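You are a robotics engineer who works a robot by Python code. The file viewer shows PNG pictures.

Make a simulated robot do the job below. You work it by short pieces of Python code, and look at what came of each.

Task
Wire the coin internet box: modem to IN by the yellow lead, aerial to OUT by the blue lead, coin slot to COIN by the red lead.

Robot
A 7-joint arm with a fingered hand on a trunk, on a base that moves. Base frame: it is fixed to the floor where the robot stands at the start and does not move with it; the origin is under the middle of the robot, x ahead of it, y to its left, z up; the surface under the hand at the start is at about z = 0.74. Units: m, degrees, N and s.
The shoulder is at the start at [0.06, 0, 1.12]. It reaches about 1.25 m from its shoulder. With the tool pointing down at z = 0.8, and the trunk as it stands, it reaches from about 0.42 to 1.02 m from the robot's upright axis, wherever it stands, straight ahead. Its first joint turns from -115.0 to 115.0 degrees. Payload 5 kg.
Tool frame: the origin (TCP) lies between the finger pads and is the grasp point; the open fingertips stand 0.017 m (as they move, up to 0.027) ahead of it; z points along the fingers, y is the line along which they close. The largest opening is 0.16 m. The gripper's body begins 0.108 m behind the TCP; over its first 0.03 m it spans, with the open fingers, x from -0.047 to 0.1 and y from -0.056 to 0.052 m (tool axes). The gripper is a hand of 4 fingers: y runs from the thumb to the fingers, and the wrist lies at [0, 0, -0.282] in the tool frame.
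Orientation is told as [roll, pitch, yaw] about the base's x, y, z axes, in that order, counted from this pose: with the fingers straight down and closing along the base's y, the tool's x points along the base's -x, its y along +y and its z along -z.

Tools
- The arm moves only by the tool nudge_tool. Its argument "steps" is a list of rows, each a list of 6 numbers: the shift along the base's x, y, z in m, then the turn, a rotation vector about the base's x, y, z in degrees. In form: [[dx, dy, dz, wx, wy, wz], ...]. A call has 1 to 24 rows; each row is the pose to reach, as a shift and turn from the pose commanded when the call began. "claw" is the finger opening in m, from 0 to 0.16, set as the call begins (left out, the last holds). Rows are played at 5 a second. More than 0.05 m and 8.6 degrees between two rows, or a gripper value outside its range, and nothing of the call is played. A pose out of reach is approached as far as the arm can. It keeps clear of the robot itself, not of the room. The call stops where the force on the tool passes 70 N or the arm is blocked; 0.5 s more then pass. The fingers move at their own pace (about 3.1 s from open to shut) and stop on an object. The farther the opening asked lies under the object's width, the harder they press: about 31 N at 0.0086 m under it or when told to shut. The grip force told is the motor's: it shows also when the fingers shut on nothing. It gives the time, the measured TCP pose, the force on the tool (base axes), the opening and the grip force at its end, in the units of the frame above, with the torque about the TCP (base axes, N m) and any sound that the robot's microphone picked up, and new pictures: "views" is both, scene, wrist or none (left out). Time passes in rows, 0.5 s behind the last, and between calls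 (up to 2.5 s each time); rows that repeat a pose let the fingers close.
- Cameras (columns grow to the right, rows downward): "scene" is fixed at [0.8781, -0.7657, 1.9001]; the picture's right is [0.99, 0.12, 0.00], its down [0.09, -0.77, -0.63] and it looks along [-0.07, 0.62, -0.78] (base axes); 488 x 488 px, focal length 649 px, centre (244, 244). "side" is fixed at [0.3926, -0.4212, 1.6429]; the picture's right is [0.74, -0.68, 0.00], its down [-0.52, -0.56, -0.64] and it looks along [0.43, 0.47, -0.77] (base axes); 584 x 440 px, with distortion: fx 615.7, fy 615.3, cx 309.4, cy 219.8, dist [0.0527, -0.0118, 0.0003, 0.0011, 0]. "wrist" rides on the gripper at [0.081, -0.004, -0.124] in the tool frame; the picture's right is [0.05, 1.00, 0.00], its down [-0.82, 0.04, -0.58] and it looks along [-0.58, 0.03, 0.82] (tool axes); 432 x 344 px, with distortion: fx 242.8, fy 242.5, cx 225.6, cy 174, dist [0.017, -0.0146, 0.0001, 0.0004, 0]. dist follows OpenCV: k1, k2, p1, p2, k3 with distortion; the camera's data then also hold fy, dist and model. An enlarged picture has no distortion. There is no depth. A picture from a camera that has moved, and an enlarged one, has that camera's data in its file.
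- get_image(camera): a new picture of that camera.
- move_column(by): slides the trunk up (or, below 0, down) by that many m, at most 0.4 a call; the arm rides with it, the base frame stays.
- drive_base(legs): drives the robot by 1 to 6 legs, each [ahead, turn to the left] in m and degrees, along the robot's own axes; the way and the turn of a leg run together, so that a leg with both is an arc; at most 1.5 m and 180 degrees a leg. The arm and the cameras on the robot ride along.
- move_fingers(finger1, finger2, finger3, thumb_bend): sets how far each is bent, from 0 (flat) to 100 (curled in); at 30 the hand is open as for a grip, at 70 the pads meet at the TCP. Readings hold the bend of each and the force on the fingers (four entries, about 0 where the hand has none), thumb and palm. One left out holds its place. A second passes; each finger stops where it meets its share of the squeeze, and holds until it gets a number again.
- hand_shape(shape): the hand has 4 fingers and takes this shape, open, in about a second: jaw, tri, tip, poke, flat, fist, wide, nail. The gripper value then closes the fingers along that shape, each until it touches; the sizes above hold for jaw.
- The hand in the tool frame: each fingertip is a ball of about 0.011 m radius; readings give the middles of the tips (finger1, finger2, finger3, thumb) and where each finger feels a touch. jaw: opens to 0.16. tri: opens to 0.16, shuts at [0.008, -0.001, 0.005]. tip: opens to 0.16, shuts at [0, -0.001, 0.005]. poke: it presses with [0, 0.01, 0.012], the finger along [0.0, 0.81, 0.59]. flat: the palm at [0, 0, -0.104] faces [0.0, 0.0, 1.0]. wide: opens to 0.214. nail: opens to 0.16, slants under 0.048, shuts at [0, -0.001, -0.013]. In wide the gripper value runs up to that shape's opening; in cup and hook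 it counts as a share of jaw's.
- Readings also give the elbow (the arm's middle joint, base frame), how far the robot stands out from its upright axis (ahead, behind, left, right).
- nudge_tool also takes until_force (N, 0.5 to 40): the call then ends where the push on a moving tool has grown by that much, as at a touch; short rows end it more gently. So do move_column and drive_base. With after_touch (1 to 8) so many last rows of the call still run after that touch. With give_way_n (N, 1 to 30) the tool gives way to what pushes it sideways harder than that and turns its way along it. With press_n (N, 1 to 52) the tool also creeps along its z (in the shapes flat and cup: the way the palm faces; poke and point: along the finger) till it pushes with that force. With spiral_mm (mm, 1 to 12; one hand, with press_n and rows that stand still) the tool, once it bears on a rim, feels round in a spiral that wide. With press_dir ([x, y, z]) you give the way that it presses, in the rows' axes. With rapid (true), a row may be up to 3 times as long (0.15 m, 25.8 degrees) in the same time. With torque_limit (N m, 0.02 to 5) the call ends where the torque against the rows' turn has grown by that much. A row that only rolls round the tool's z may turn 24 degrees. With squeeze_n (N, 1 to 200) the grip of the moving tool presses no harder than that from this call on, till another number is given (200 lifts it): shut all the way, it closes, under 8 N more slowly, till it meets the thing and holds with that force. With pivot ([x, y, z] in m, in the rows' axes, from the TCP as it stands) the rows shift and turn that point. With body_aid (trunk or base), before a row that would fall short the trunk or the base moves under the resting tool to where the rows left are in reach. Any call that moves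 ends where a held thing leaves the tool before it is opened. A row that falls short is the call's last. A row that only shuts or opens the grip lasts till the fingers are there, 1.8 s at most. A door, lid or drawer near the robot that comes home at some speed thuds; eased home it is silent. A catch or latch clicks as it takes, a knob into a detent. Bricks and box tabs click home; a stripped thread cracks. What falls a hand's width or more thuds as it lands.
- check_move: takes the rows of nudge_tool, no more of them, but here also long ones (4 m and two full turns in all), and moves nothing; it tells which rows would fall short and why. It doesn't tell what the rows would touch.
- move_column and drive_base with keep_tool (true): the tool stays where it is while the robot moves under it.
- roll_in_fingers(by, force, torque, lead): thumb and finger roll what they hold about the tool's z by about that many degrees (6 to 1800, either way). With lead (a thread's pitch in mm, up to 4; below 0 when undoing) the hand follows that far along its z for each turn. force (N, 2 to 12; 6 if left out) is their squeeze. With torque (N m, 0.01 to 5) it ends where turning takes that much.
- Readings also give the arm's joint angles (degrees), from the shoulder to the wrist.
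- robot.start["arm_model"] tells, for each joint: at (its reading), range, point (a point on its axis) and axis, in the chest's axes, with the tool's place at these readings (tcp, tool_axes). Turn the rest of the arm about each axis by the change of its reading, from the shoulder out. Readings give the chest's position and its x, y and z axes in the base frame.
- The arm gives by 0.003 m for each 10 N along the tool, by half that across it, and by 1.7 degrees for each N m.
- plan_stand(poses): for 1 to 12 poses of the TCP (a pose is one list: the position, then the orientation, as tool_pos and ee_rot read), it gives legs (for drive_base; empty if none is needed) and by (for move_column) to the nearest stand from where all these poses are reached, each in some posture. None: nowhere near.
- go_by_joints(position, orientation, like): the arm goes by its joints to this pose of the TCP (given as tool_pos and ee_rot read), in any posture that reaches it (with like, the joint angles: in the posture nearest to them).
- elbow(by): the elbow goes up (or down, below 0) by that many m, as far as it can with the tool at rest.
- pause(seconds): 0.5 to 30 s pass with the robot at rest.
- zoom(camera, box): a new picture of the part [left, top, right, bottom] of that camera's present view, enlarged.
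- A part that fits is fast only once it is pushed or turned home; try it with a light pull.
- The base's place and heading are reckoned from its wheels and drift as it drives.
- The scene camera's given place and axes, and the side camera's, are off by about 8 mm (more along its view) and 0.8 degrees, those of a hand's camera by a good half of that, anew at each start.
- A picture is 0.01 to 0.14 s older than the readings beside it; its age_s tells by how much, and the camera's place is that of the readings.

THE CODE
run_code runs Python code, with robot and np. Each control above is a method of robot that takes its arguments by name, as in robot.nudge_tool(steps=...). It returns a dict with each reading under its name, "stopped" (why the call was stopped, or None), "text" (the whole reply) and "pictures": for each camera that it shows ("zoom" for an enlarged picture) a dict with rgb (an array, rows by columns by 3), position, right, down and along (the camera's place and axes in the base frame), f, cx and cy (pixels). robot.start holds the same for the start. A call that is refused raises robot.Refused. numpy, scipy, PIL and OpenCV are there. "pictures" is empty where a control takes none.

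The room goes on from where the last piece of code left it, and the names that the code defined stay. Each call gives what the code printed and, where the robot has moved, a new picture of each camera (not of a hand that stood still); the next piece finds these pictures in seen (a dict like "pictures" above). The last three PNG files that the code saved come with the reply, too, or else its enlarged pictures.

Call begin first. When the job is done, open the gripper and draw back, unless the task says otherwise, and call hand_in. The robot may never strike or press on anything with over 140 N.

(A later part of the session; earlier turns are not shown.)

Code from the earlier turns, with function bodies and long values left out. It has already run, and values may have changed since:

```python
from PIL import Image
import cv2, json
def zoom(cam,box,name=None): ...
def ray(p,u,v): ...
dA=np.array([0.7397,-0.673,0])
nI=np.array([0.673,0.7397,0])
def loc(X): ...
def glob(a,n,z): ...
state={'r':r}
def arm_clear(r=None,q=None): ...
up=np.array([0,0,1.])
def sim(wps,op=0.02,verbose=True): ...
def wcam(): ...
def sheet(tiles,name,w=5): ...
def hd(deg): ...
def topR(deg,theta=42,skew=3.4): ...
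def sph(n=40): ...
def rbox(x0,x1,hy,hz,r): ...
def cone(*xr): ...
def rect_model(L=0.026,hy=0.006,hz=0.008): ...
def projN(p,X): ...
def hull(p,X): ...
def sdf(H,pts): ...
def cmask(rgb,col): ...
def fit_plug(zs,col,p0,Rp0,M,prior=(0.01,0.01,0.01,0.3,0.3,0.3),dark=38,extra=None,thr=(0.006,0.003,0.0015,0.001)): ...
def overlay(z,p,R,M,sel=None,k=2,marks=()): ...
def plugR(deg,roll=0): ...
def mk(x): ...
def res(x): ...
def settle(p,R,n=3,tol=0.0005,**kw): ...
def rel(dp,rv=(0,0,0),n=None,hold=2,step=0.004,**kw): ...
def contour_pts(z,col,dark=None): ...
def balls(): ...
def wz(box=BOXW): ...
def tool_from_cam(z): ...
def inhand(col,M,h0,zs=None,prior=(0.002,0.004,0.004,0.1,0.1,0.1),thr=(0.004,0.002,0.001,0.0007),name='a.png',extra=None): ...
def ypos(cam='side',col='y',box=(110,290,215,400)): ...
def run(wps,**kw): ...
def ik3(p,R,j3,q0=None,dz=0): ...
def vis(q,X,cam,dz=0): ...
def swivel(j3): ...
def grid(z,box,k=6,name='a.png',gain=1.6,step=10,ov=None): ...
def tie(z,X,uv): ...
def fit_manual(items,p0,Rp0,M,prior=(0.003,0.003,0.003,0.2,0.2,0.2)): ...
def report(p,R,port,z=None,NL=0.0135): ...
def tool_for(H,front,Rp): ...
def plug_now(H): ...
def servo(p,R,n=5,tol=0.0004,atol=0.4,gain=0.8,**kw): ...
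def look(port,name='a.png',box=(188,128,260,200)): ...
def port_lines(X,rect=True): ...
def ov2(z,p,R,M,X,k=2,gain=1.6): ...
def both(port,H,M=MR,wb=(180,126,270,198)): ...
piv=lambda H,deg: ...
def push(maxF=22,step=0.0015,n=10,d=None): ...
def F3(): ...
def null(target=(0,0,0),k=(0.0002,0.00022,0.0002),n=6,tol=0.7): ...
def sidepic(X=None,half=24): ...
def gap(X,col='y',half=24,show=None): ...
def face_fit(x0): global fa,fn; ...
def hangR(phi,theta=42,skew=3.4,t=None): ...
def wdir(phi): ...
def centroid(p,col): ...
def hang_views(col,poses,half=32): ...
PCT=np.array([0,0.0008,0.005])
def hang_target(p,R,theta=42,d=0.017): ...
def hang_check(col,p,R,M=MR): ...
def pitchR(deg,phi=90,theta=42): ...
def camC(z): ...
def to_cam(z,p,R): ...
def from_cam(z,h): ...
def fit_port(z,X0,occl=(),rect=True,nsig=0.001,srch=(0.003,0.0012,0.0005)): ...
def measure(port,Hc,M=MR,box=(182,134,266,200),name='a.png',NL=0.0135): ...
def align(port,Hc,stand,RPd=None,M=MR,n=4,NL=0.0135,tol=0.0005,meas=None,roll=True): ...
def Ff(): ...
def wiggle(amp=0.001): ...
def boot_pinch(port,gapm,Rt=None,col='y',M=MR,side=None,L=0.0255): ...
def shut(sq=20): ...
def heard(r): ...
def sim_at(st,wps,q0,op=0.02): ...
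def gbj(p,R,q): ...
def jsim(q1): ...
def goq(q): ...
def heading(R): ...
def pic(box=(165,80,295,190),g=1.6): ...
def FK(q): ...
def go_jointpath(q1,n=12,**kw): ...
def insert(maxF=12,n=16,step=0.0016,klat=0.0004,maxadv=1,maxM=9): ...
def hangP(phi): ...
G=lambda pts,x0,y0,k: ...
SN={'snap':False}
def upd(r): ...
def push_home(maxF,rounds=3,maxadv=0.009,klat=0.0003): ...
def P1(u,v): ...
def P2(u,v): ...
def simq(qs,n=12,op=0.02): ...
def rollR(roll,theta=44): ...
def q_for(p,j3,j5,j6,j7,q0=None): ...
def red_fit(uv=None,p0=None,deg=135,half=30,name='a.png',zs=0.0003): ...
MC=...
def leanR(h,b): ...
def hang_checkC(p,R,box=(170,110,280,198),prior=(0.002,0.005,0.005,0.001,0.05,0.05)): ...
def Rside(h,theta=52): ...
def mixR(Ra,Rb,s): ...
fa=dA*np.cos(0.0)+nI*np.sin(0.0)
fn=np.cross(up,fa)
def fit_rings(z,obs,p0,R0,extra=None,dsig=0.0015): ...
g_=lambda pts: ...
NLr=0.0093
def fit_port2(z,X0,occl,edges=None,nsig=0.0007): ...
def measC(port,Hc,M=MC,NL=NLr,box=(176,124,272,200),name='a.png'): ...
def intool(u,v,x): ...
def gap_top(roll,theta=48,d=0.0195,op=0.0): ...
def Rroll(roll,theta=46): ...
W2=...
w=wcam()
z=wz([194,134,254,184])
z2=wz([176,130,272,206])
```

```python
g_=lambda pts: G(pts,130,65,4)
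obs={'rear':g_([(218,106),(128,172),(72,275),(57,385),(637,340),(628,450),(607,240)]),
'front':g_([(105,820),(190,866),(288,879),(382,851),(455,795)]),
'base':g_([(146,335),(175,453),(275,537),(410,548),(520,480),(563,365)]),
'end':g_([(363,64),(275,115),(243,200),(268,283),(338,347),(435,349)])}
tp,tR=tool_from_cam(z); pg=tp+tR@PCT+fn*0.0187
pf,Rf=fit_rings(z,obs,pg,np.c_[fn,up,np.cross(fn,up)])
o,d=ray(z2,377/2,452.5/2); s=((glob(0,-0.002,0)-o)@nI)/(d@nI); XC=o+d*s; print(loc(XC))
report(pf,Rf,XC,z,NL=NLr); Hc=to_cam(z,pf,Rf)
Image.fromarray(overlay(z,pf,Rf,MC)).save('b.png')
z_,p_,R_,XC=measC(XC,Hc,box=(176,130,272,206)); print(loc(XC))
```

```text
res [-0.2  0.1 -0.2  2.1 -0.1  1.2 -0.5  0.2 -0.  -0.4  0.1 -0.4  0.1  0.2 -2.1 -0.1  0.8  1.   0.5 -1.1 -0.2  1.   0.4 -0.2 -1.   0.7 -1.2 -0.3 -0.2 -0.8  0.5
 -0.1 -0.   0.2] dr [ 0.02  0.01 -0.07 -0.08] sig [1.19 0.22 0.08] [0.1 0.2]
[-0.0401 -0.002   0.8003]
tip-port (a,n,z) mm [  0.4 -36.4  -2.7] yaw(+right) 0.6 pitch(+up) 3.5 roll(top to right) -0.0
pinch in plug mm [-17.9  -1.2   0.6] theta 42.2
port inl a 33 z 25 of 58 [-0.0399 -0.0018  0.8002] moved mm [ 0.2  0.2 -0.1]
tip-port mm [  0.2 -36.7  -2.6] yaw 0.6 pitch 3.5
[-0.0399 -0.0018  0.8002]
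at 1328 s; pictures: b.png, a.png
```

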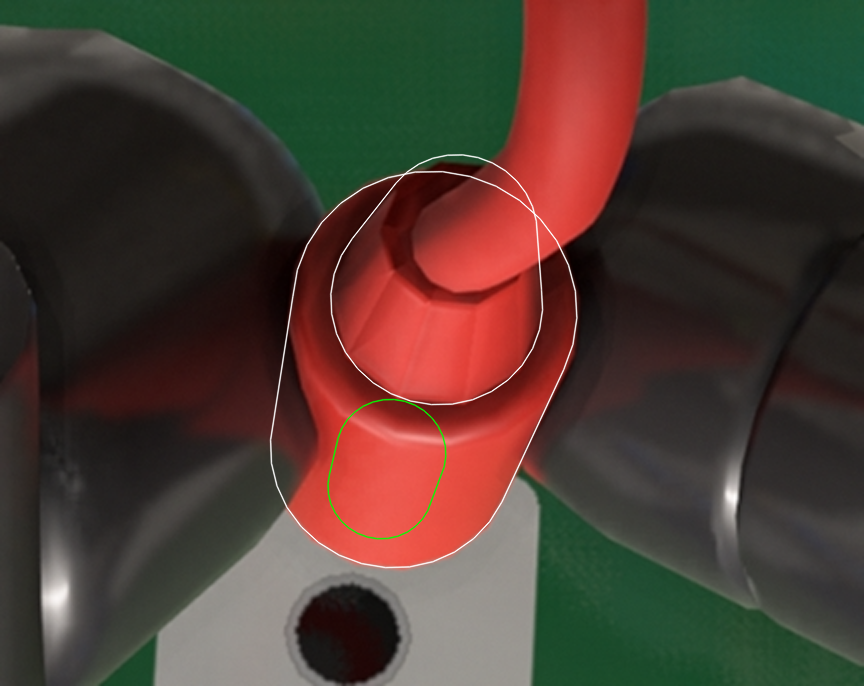

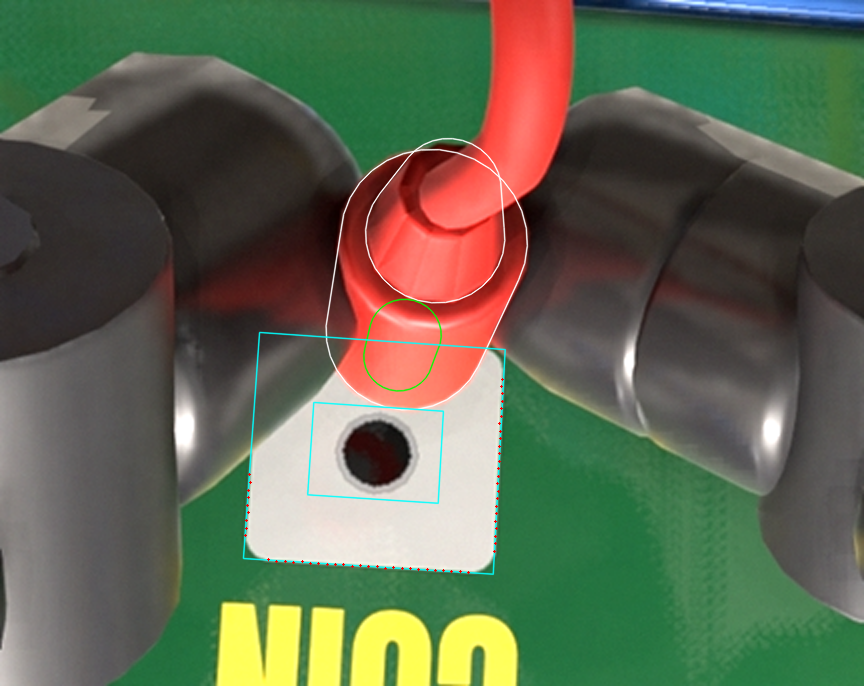

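```python
mC=lambda port,Hc,M,NL: measC(port,Hc,M=M,NL=NL,box=(176,126,272,202))
z_,p_,R_,XC=align(XC,Hc,0.012,n=1,M=MC,NL=NLr,roll=False,meas=mC)
z_,p_,R_,XC=align(XC,Hc,0.002,n=3,M=MC,NL=NLr,roll=False,meas=mC)
print(loc(XC),state['r']['joint angles'],arm_clear(),state['r'].get('touch'))
Image.fromarray(sidepic(XC+dA*0.016+nI*0.002,half=50)).save('b.png')
Image.fromarray(np.asarray(zoom('scene',[135,315,235,415])['rgb'])).save('c.png')
```

```text
port inl a 33 z 25 of 58 [-0.0399 -0.0017  0.8002] moved mm [-0.   0.1 -0. ]
tip-port mm [  0.2 -36.8  -2.6] yaw 0.6 pitch 3.5
rel -> [-0.0404 -0.0435  0.8022] F(a,n,z) [-0.19 -0.24  0.01] M [0.01, -0.01, 0.01] w 0.1308 19.3 ff [0.0, 19.1, 0.0, 0.1, 19.0, 0.1] None 
port inl a 17 z 25 of 42 [-0.0402 -0.0017  0.8009] moved mm [-0.3  0.1  0.8]
tip-port mm [ -0.3 -11.6  -0.3] yaw 0.6 pitch 0.4
port inl a 17 z 25 of 42 [-0.0402 -0.0016  0.8009] moved mm [-0.   0.1 -0. ]
tip-port mm [ -0.3 -11.8  -0.2] yaw 0.6 pitch 0.4
rel -> [-0.0404 -0.0326  0.8021] F(a,n,z) [-0.05  0.19 -0.26] M [-0.02, 0.01, -0.03] w 0.1308 19.3 ff [0.1, 19.0, 0.0, 0.0, 18.9, 0.0] None 
port inl a 11 z 25 of 36 [-0.0386 -0.0017  0.8006] moved mm [ 1.7  0.  -0.3]
tip-port mm [-0.1 -0.9 -0.3] yaw 0.6 pitch 0.4
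[-0.0386 -0.0017  0.8006] [-24.7, 30.2, -17.9, 135.9, -12.6, -28.3, -73.3] {'box': 0.159, 'table': 0.258, 'wall': 0.779, 'shelf': 0.513, 'fan': 0.572, 'sidecam': 0.112} [None, [0.0002, 0.0063, 0.0057], None, [-0.0015, -0.006, 0.004]]
at 1332 s; pictures: scene, wrist, side, a.png, b.png, c.png
```

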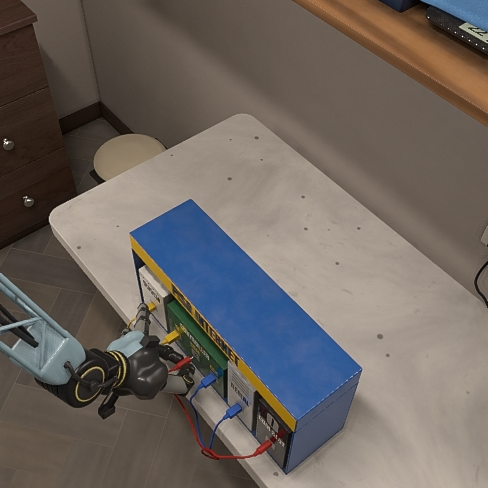

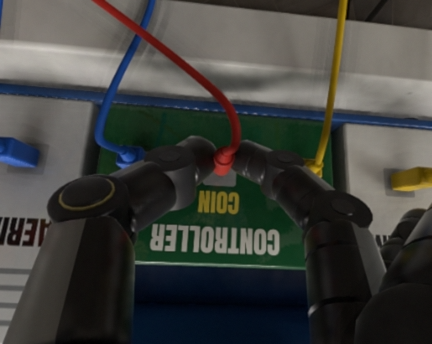

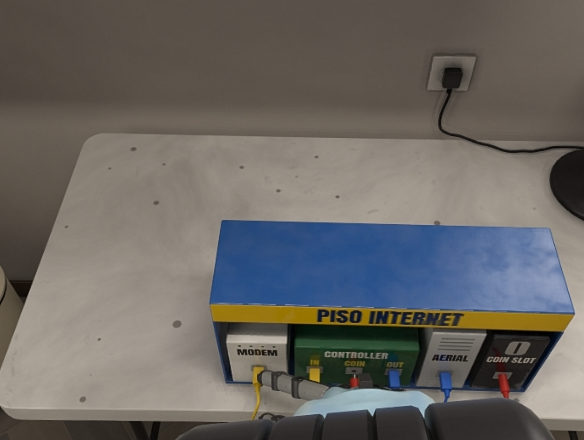

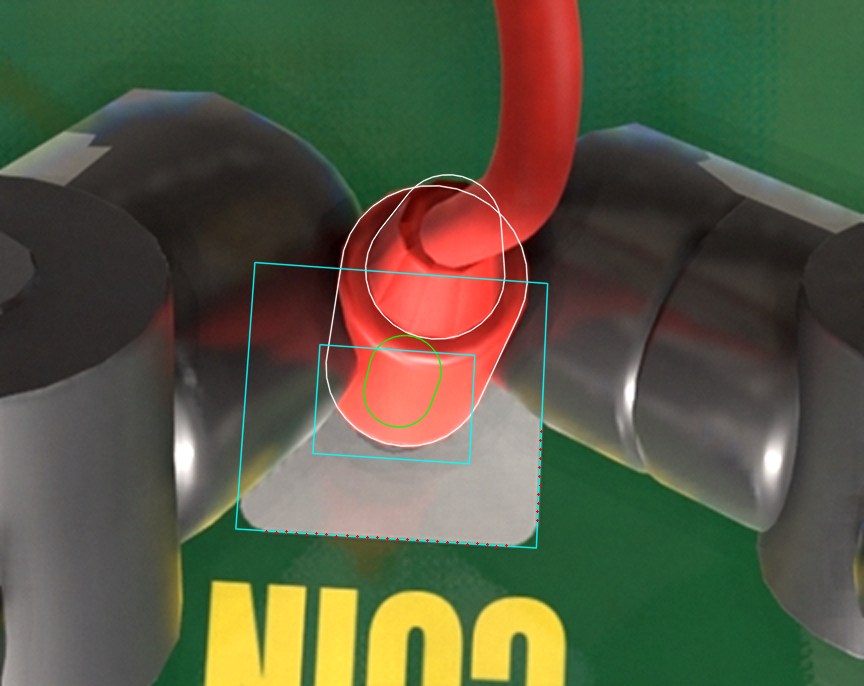

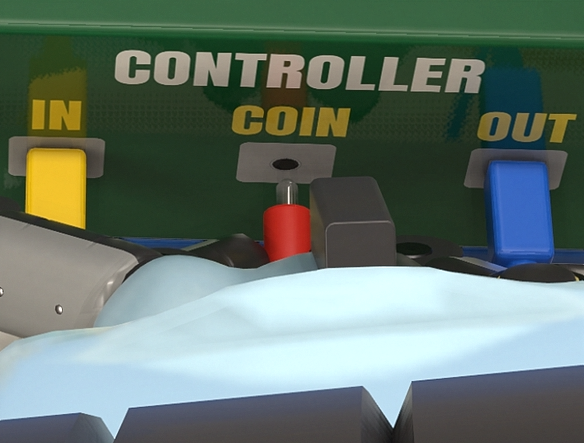

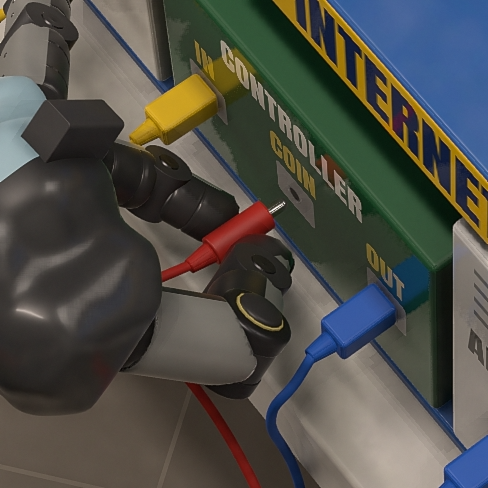

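```python
XC=XC+fn*0.0035-up*0.0007
z_,p_,R_,XC=measC(XC,Hc,box=(176,126,272,202))
e=p_+R_[:,0]*NLr-XC
if abs(e[2])>0.0006 or abs(e@fa)>0.0006:
    rel(-(e-fn*(e@fn))*0.9+fn*0.002,n=2,hold=3); z_,p_,R_,XC=measC(XC,Hc,box=(176,126,272,202))
SN['snap']=False
insert(7,n=8,maxadv=0.010,maxM=0.16,step=0.0014)
print(state['r'].get('touch'))
Image.fromarray(sidepic(XC+dA*0.016+nI*0.002,half=30)).save('b.png')
Image.fromarray(np.asarray(zoom('scene',[135,315,235,415])['rgb'])).save('c.png')
```

```text
port inl a 12 z 25 of 37 [-0.039   0.0018  0.8   ] moved mm [-0.4 -0.   0.1]
tip-port mm [ 0.3 -4.4  0.3] yaw 0.6 pitch 0.4
0 adv 0.5 [-0.0395 -0.032   0.8022] [ 0.2 -0.3 -0.2] [-0.01, 0.04, 0.0] [0.1, 18.9, 0.0, 0.0, 18.9, 0.0] 
1 adv 0.9 [-0.0392 -0.0317  0.8031] [ 0.1  0.1 -0.1] [0.0, 0.0, 0.0] [0.1, 19.0, 0.1, 0.0, 18.9, 0.1] 
2 adv 2.5 [-0.0401 -0.0301  0.802 ] [ 0.1 -0.3  0.1] [-0.01, -0.02, -0.02] [0.0, 19.0, 0.0, 0.0, 19.0, 0.0] 
3 adv 3.4 [-0.0404 -0.0292  0.8037] [ 0.6 -0.6 -0.4] [0.01, -0.02, -0.04] [0.0, 18.9, 0.0, 0.1, 19.2, 0.0] 
4 adv 4.9 [-0.04   -0.0277  0.8021] [ 1.3 -1.6 -0.4] [0.0, 0.03, -0.01] [0.0, 18.8, 0.1, 0.0, 19.7, 0.0] 
5 adv 5.8 [-0.0393 -0.0268  0.8028] [ 0.3 -2.9 -0.2] [0.0, 0.03, -0.03] [0.1, 19.3, 0.0, 0.0, 19.9, 0.1] 
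6 adv 6.9 [-0.0404 -0.0256  0.8018] [ 0.1 -4.5 -0.5] [0.01, -0.04, 0.0] [0.1, 19.8, 0.1, 0.0, 19.7, 0.0] 
7 adv 7.5 [-0.0402 -0.0251  0.8017] [-0.3 -4.9 -0.5] [-0.01, -0.04, 0.02] [0.0, 20.0, 0.0, 0.0, 19.6, 0.0] 
[None, [0.0007, 0.0064, 0.0054], None, [-0.0008, -0.0066, 0.0042]]
at 1344 s; pictures: scene, wrist, side, a.png, b.png, c.png
```

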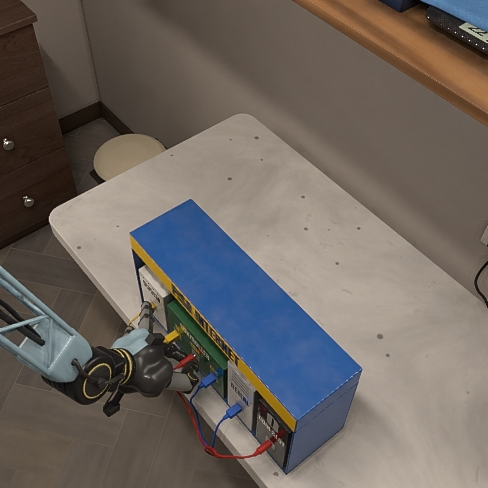

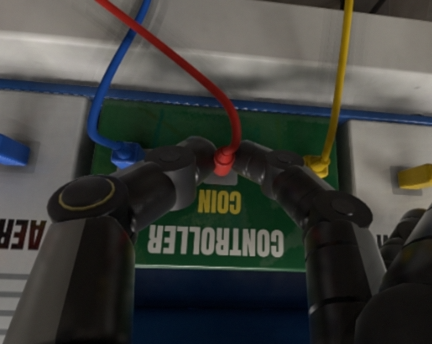

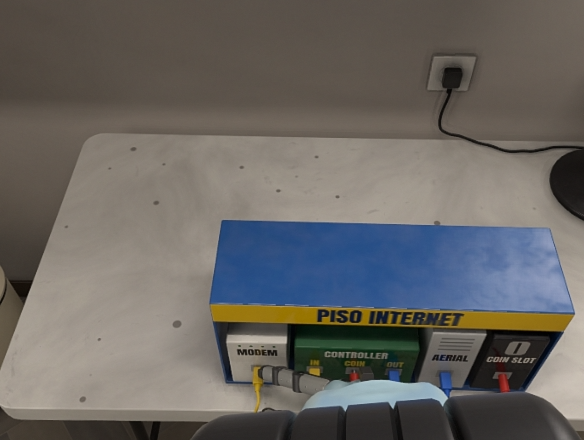

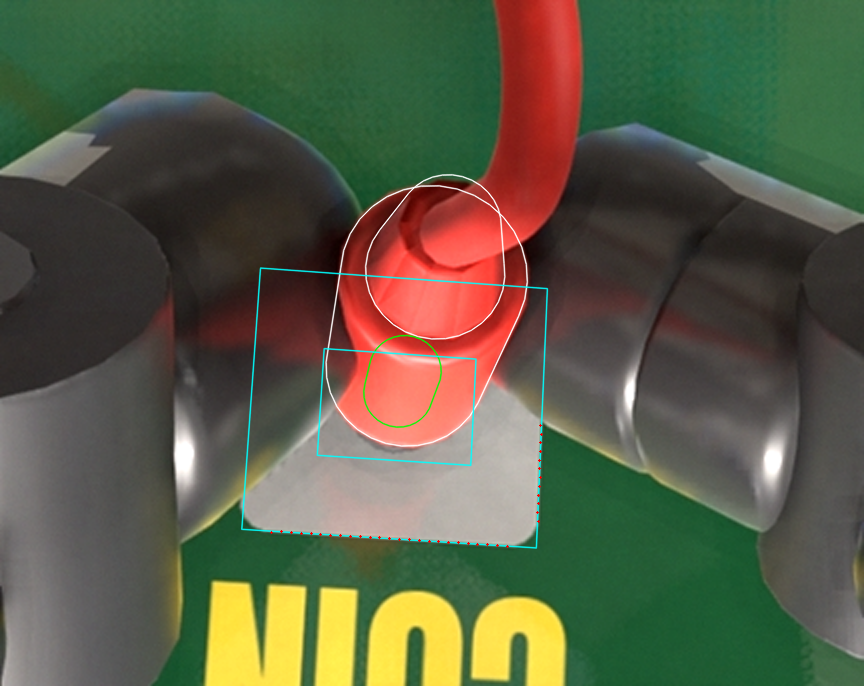

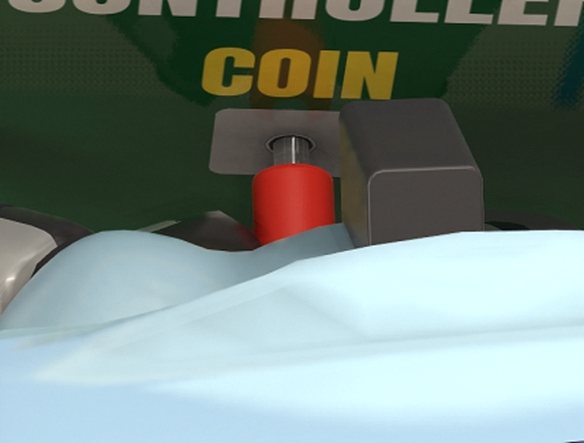

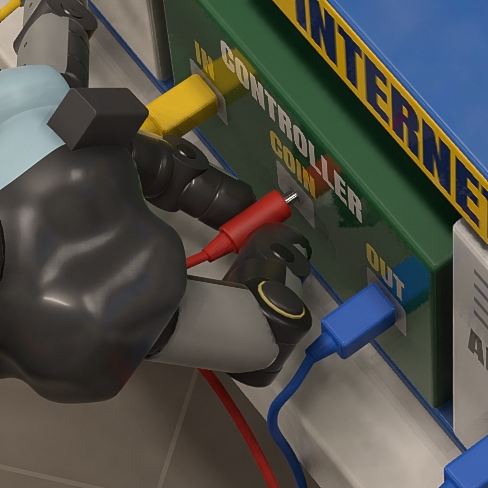

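```python
SN['snap']=False; n0=np.dot(state['r']['tool_pos'],fn)
for i in range(14):
    F=Ff(); r=state['r']
    if -F[1]>12 and abs(F[0])<1.2 and abs(F[2])<1.2: wiggle(0.0008)
    else: insert(13,n=1,klat=0.0003,step=0.0012)
    r=state['r']
    if SN['snap'] or np.linalg.norm(r['moment'])>0.2 or max(r['finger forces'][0],r['finger forces'][2])>1 or np.dot(r['tool_pos'],fn)-n0>0.008: break
print(state['r'].get('touch'))
Image.fromarray(sidepic(XC+dA*0.016+nI*0.002,half=30)).save('b.png')
Image.fromarray(np.asarray(zoom('scene',[135,315,235,415])['rgb'])).save('c.png')
```

```text
0 adv 0.0 [-0.0394 -0.025   0.8012] [-0.4 -5.7 -0.1] [-0.01, 0.0, 0.04] [0.0, 20.3, 0.0, 0.0, 19.6, 0.1] 
0 adv 1.0 [-0.0387 -0.024   0.8002] [-1.2 -7.6  0.6] [0.01, 0.01, 0.02] [0.1, 21.1, 0.0, 0.0, 20.0, 0.0] 
0 adv 0.2 [-0.0388 -0.0238  0.8001] [-1.  -8.7  0.4] [-0.01, -0.03, 0.07] [0.0, 21.1, 0.1, 0.0, 20.2, 0.0] 
0 adv 2.3 [-0.0402 -0.0215  0.8008] [  0.4 -10.6   0.6] [0.04, -0.01, -0.01] [0.1, 20.8, 0.1, 0.0, 21.4, 0.0] 
0 adv 0.1 [-0.0402 -0.0215  0.803 ] [  0.4 -11.    0. ] [0.01, 0.0, -0.02] [0.1, 21.1, 0.1, 0.0, 21.5, 0.0] 
0 adv -0.7 [-0.0396 -0.0221  0.8003] [  1.2 -11.7  -0. ] [-0.01, -0.01, -0.04] [0.0, 20.7, 0.0, 0.0, 22.6, 0.1] 
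0 adv 1.6 [-0.04   -0.0206  0.8007] [ 0.6 -9.2  0.3] [-0.01, 0.01, -0.01] [0.0, 21.0, 0.0, 0.1, 21.4, 0.0] 
   *** ['heard: snap']
0 adv 1.6 [-0.0389 -0.0189  0.8017] [-1.2 -8.9 -0.1] [-0.01, -0.04, 0.01] [0.0, 21.3, 0.1, 0.1, 20.2, 0.0] 
[None, [0.0001, 0.0071, 0.0043], None, [-0.0009, -0.0057, 0.0028]]
at 1355 s; pictures: scene, wrist, side, b.png, c.png
```

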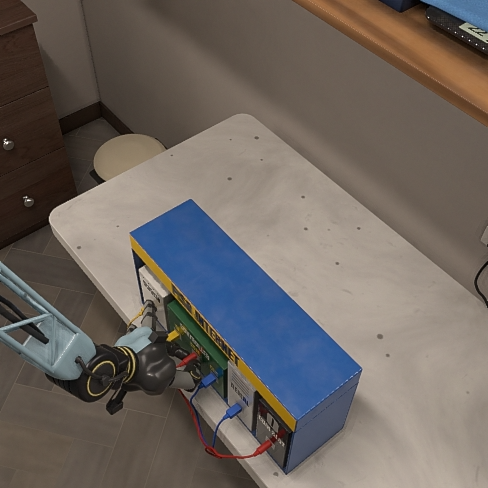

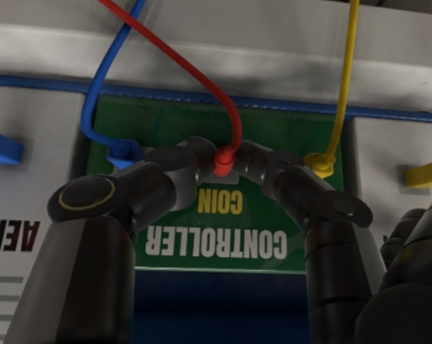

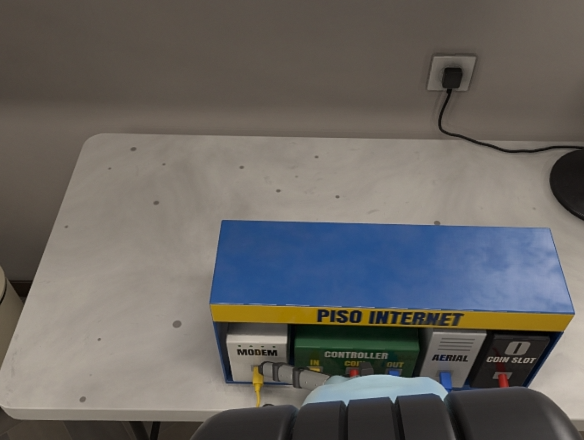

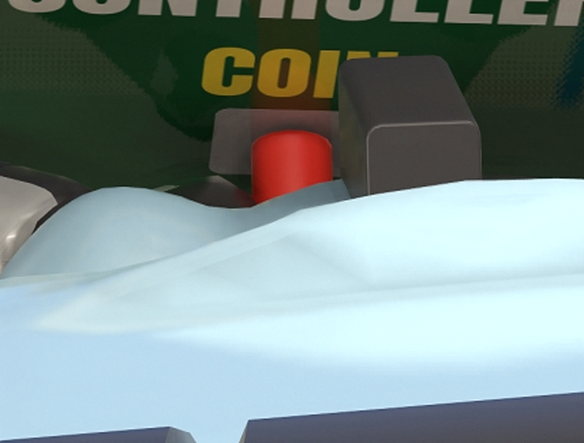

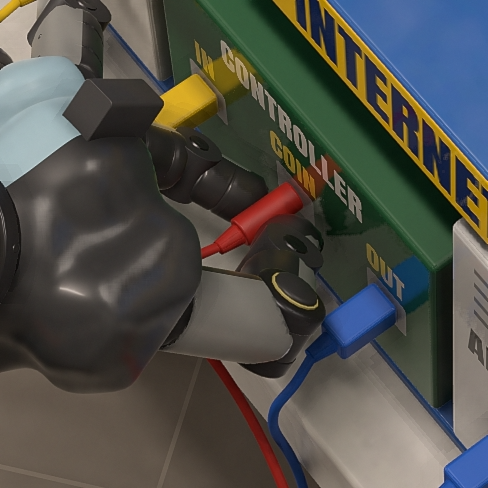

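```python
insert(13,n=4,maxadv=0.002,step=0.0009,klat=0.0002,maxM=0.2)
Image.fromarray(sidepic(XC+dA*0.016+nI*0.002,half=30)).save('a.png')
rel(-fn*0.002,n=2,hold=3)
null(target=(0,-1.8,0),n=3,tol=1.2)
rel([0,0,0],n=1,hold=6,claw=0.017)
rel(up*0.03-nI*0.012,step=0.003,hold=2,until_force=3)
rel(up*0.01-nI*0.035,step=0.004,hold=3)
print(arm_clear(),state['r']['joint angles'])
Image.fromarray(sidepic(XC+dA*0.016+nI*0.002,half=30)).save('b.png')
```

```text
0 adv 0.3 [-0.0389 -0.0186  0.8016] [-0.6 -9.1  0.1] [0.01, 0.04, 0.03] [0.0, 21.3, 0.0, 0.0, 20.8, 0.1] 
1 adv 0.4 [-0.0392 -0.0185  0.802 ] [  0.5 -11.2   0.1] [-0.08, 0.01, -0.09] [0.0, 21.1, 0.1, 0.0, 23.8, 0.0] 
2 adv 0.6 [-0.0389 -0.0183  0.8019] [ -0.3 -12.9   0.4] [0.01, 0.03, -0.08] [0.1, 21.7, 0.0, 0.0, 25.6, 0.0] 
rel -> [-0.0391 -0.0184  0.8018] F(a,n,z) [ 0.7  -8.02  0.46] M [-0.01, 0.02, -0.05] w 0.1305 22.1 ff [0.0, 21.0, 0.0, 0.0, 22.8, 0.0] None 
rel -> [-0.039  -0.0185  0.8018] F(a,n,z) [-0.04 -5.51  0.26] M [-0.04, 0.01, -0.01] w 0.1305 21.3 ff [0.1, 21.1, 0.0, 0.0, 22.0, 0.0] None 
rel -> [-0.039  -0.0185  0.8018] F(a,n,z) [-0.9  -3.45 -0.19] M [0.0, 0.01, 0.02] w 0.1305 21.0 ff [0.0, 21.1, 0.0, 0.1, 20.5, 0.1] None 
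rel -> [-0.0398 -0.0194  0.8024] F(a,n,z) [-0.2  -1.21 -1.88] M [0.01, -0.01, 0.01] w 0.1306 20.3 ff [0.0, 20.6, 0.0, 0.0, 20.1, 0.0] None 
rel -> [-0.0396 -0.0194  0.8028] F(a,n,z) [-0.29 -1.4  -0.09] M [-0.01, 0.0, -0.03] w 0.0179 0.1 ff [0.0, 0.1, 0.0, 0.0, 1.4, 0.1] None 
rel -> [-0.04   -0.0295  0.8329] F(a,n,z) [ 0.06 -0.03 -0.13] M [0.03, 0.0, -0.01] w 0.0172 0.1 ff [0.0, 0.0, 0.0, 0.1, 0.0, 0.0] None 
rel -> [-0.0385 -0.0644  0.8426] F(a,n,z) [ 0.06 -0.46 -0.06] M [-0.02, 0.02, 0.01] w 0.0172 0.1 ff [0.1, 0.0, 0.0, 0.0, 0.0, 0.0] None 
{'box': 0.197, 'table': 0.309, 'wall': 0.809, 'shelf': 0.531, 'fan': 0.595, 'sidecam': 0.079} [-25.2, 22.9, -18.5, 139.9, -14.2, -24.8, -73.6]
at 1372 s; pictures: scene, wrist, side, a.png, b.png
```

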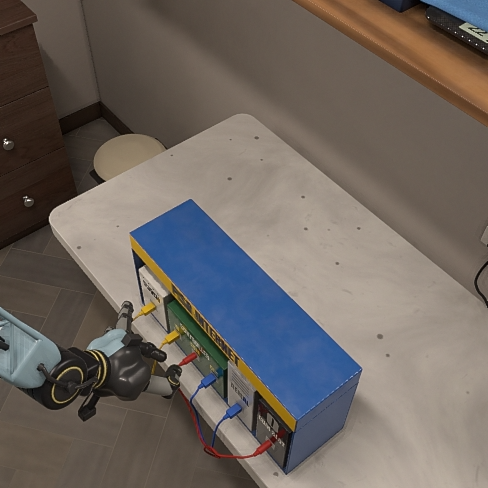

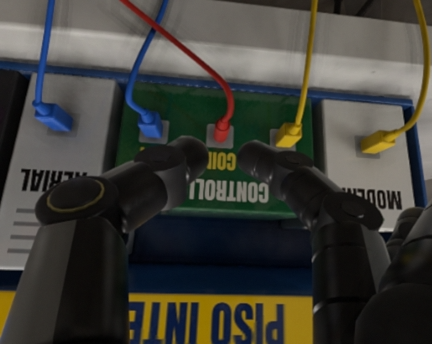

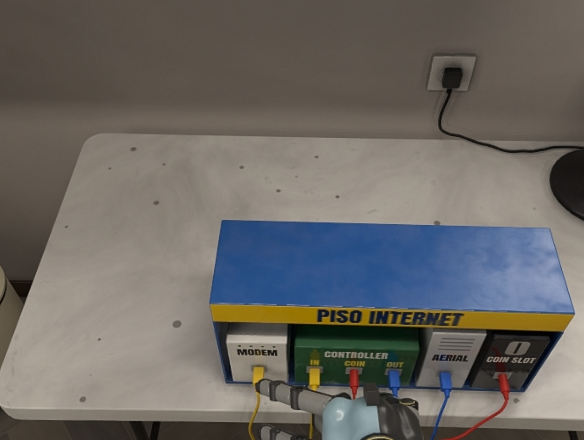

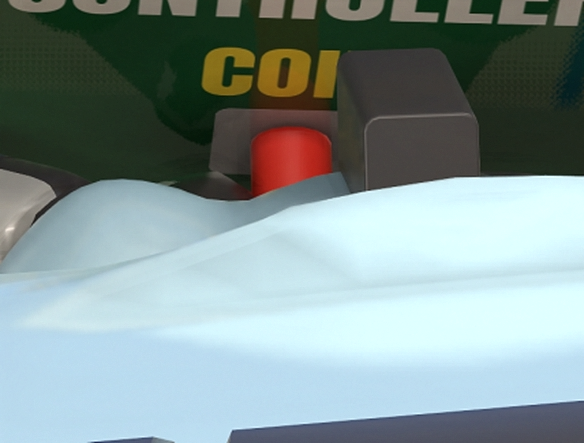

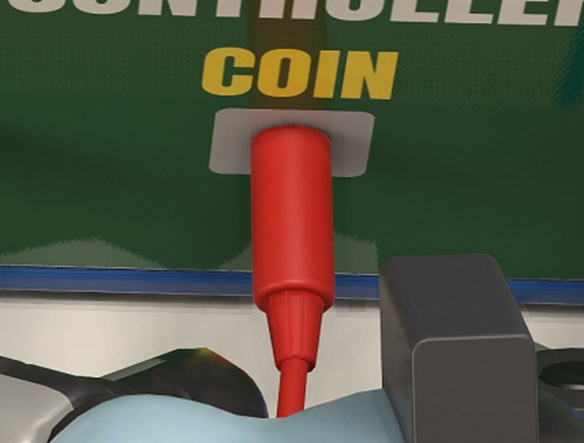

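```python
r=upd(robot.drive_base(legs=[[-0.14,0]])); print(r['stopped'],loc(r['tool_pos']),arm_clear())
r=rel([0,0,0],n=1,hold=12,claw=0.10)
r=upd(robot.pause(seconds=3))
pc_=robot.get_image(camera='side')['pictures']['side']
T=[]
for u,v in[(259,375),(315,377),(354,379),(394,379),(446,380),(504,382)]:
    z=zoom('side',[u-22,v-18,u+22,v+18]); T.append(cv2.resize(np.clip(np.asarray(z['rgb'])*1.3,0,255).astype(np.uint8),(438,330),interpolation=cv2.INTER_AREA))
sheet(T,'a.png',w=3)
Image.fromarray(cv2.resize(np.asarray(zoom('scene',[100,280,308,488])['rgb']),None,fx=2,fy=2,interpolation=cv2.INTER_CUBIC)).save('b.png')
w=wcam(); Image.fromarray(np.rot90(np.asarray(w['rgb']),2).copy()).resize((864,688)).save('c.png')
```

```text
None [-0.0559 -0.2043  0.8411] {'box': 0.332, 'table': 0.402, 'wall': 0.948, 'shelf': 0.657, 'fan': 0.723, 'sidecam': 0.141}
rel -> [-0.0546 -0.2036  0.8419] F(a,n,z) [-0.    0.05  0.03] M [-0.03, -0.01, 0.02] w 0.0974 0.1 ff [0.0, 0.1, 0.0, 0.0, 0.0, 0.1] None
at 1381 s; pictures: scene, wrist, side, a.png, b.png, c.png
```

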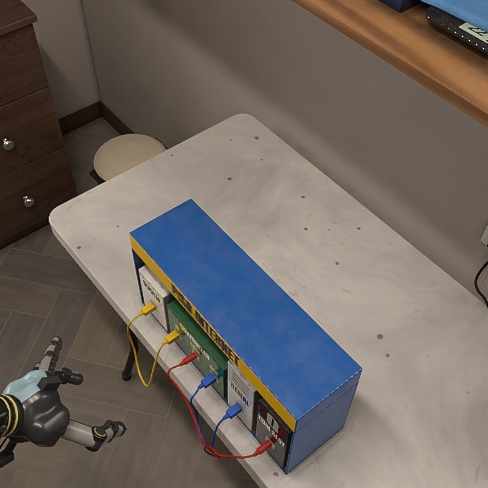

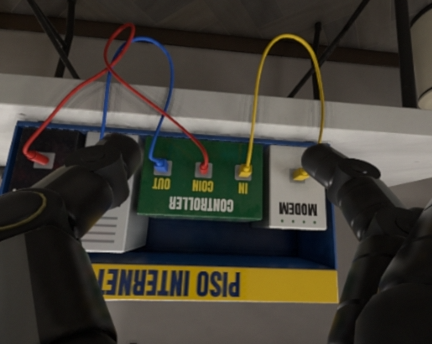

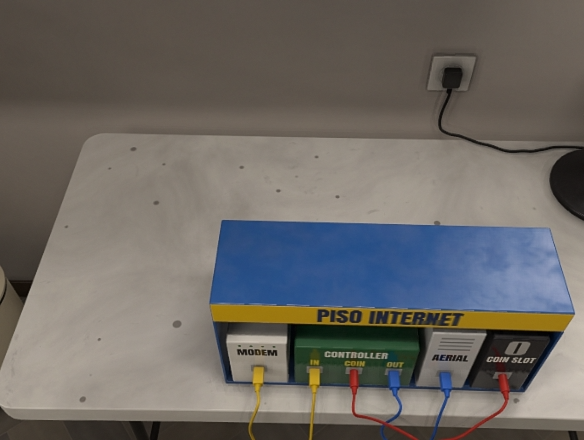

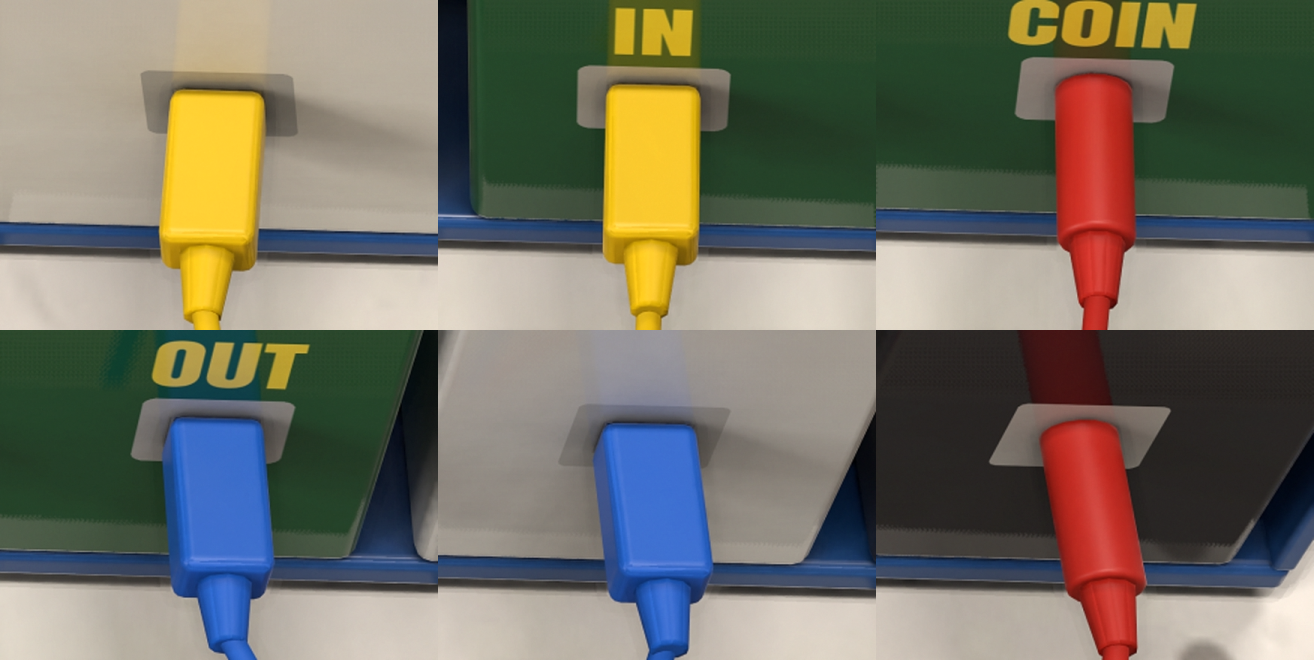

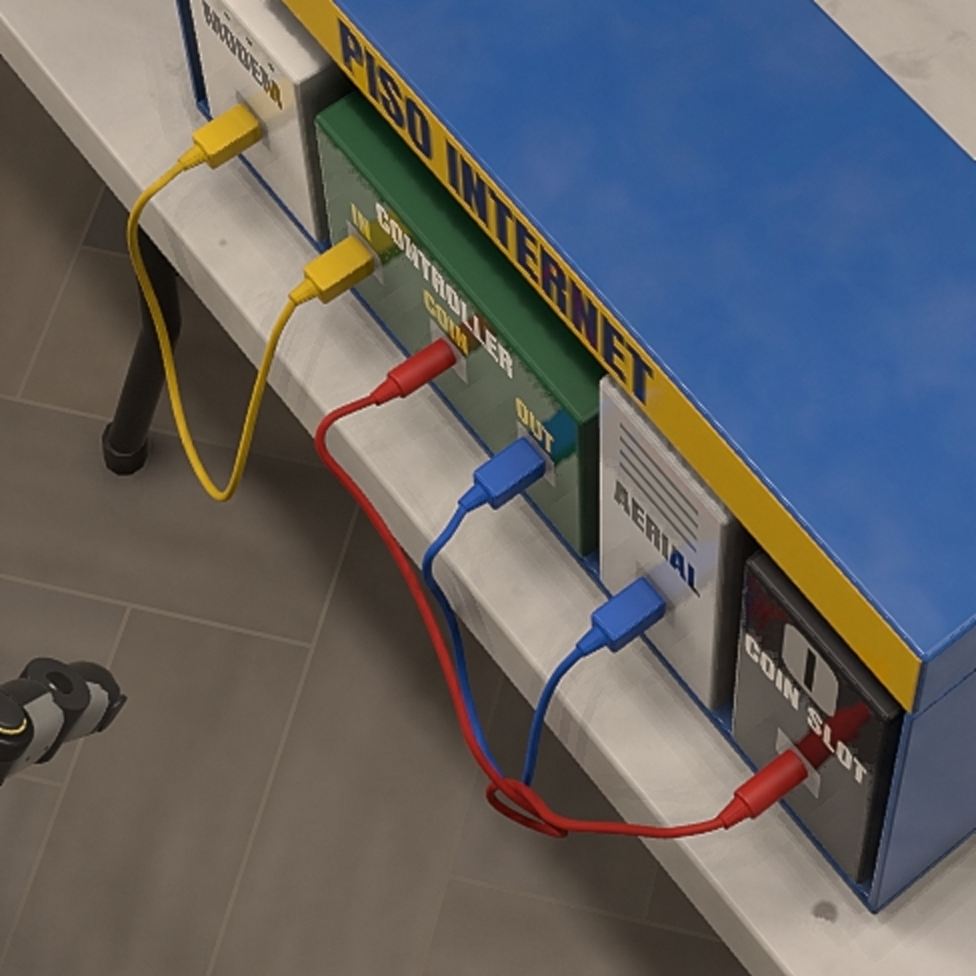

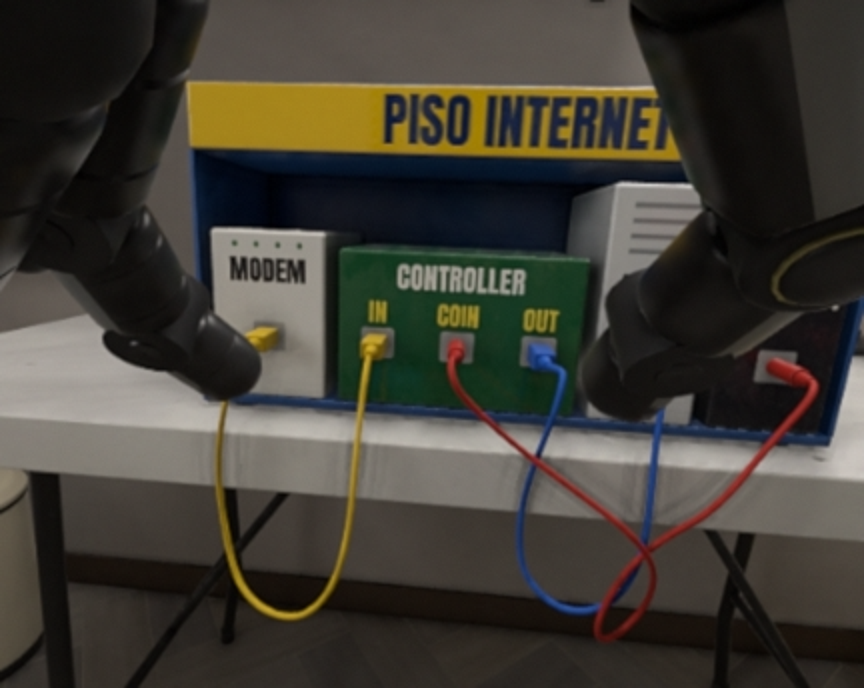

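```python
r=upd(robot.pause(seconds=10))
T2=[]
for u,v in[(259,375),(315,377),(354,379),(394,379),(446,380),(504,382)]:
    z=zoom('side',[u-22,v-18,u+22,v+18]); T2.append(cv2.resize(np.clip(np.asarray(z['rgb'])*1.3,0,255).astype(np.uint8),(438,330),interpolation=cv2.INTER_AREA))
sheet(T2,'a.png',w=3)
s0=robot.start['pictures']; now={c:robot.get_image(camera=c)['pictures'][c] for c in('scene','side')}
Image.fromarray(np.hstack([np.asarray(s0['scene']['rgb']),np.asarray(now['scene']['rgb'])])).save('b.png')
Image.fromarray(np.hstack([np.asarray(s0['side']['rgb']),np.asarray(now['side']['rgb'])])).save('c.png')
```

```text
at 1391 s; pictures: scene, wrist, side, a.png, b.png, c.png
```

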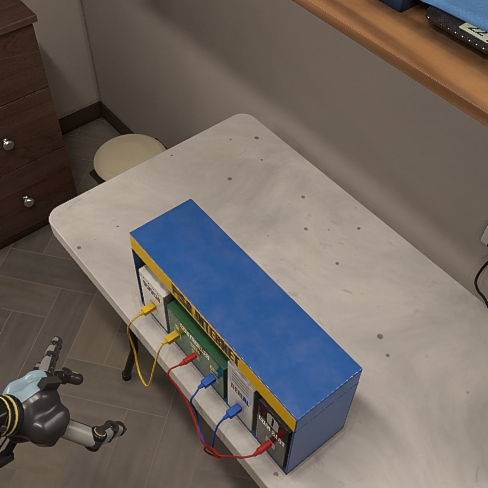

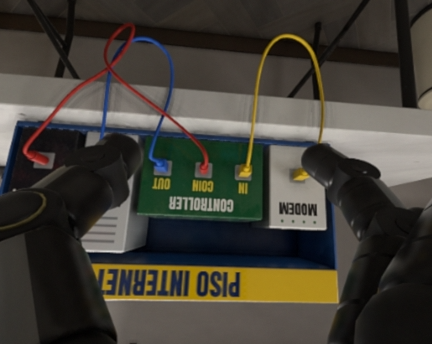

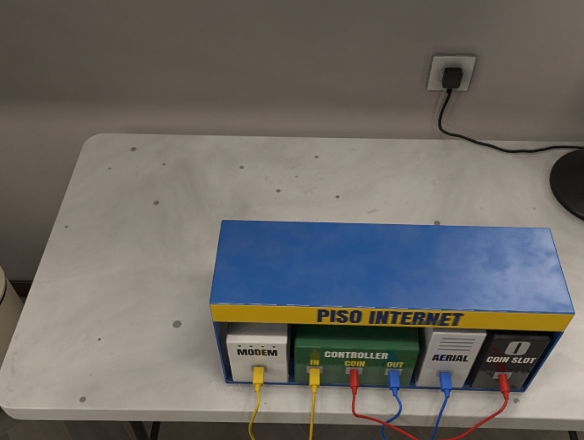

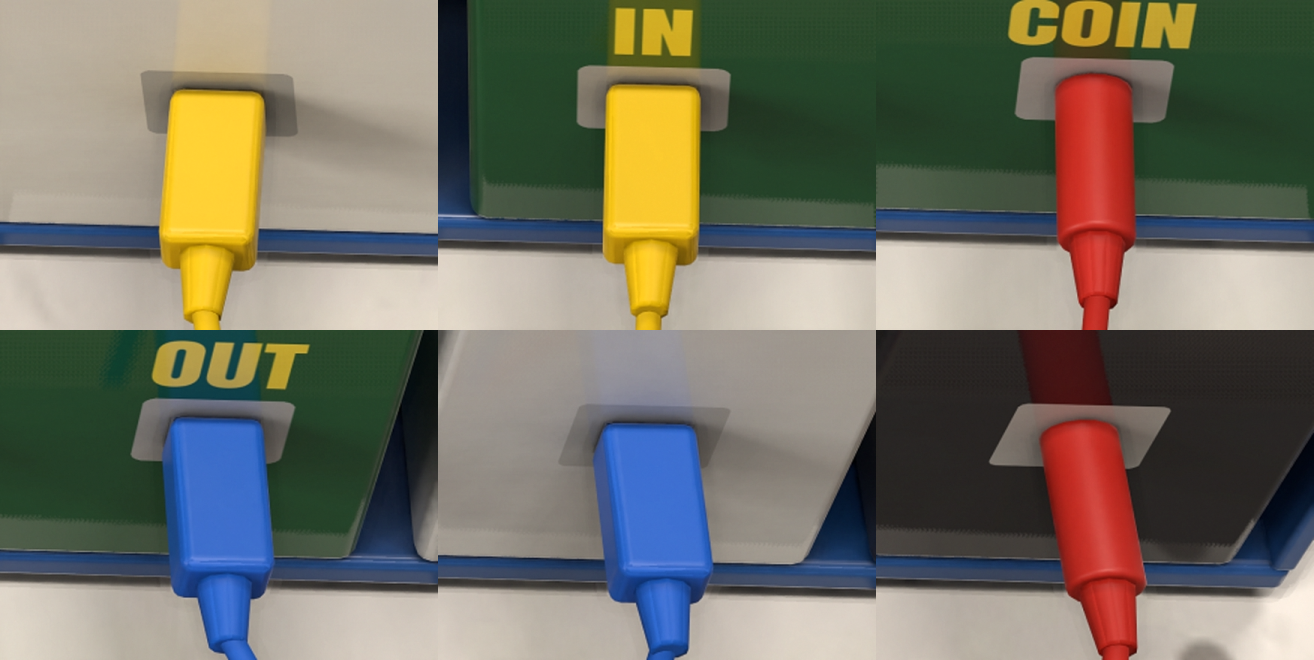

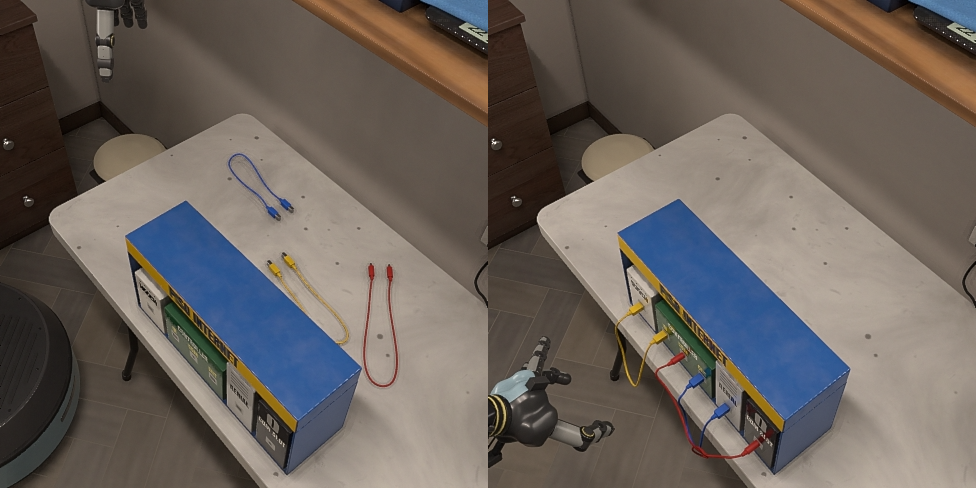

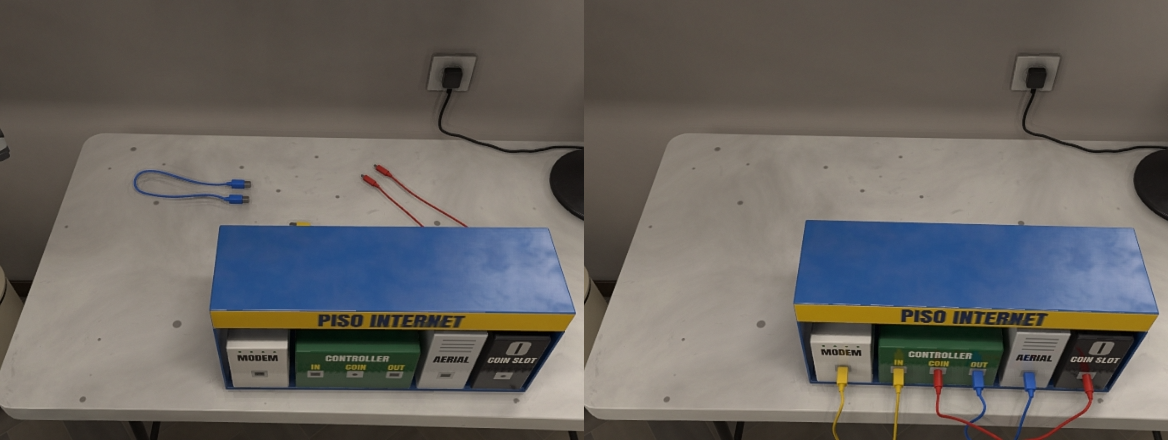

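Request:
hand_in()

```text
Handed in.
```

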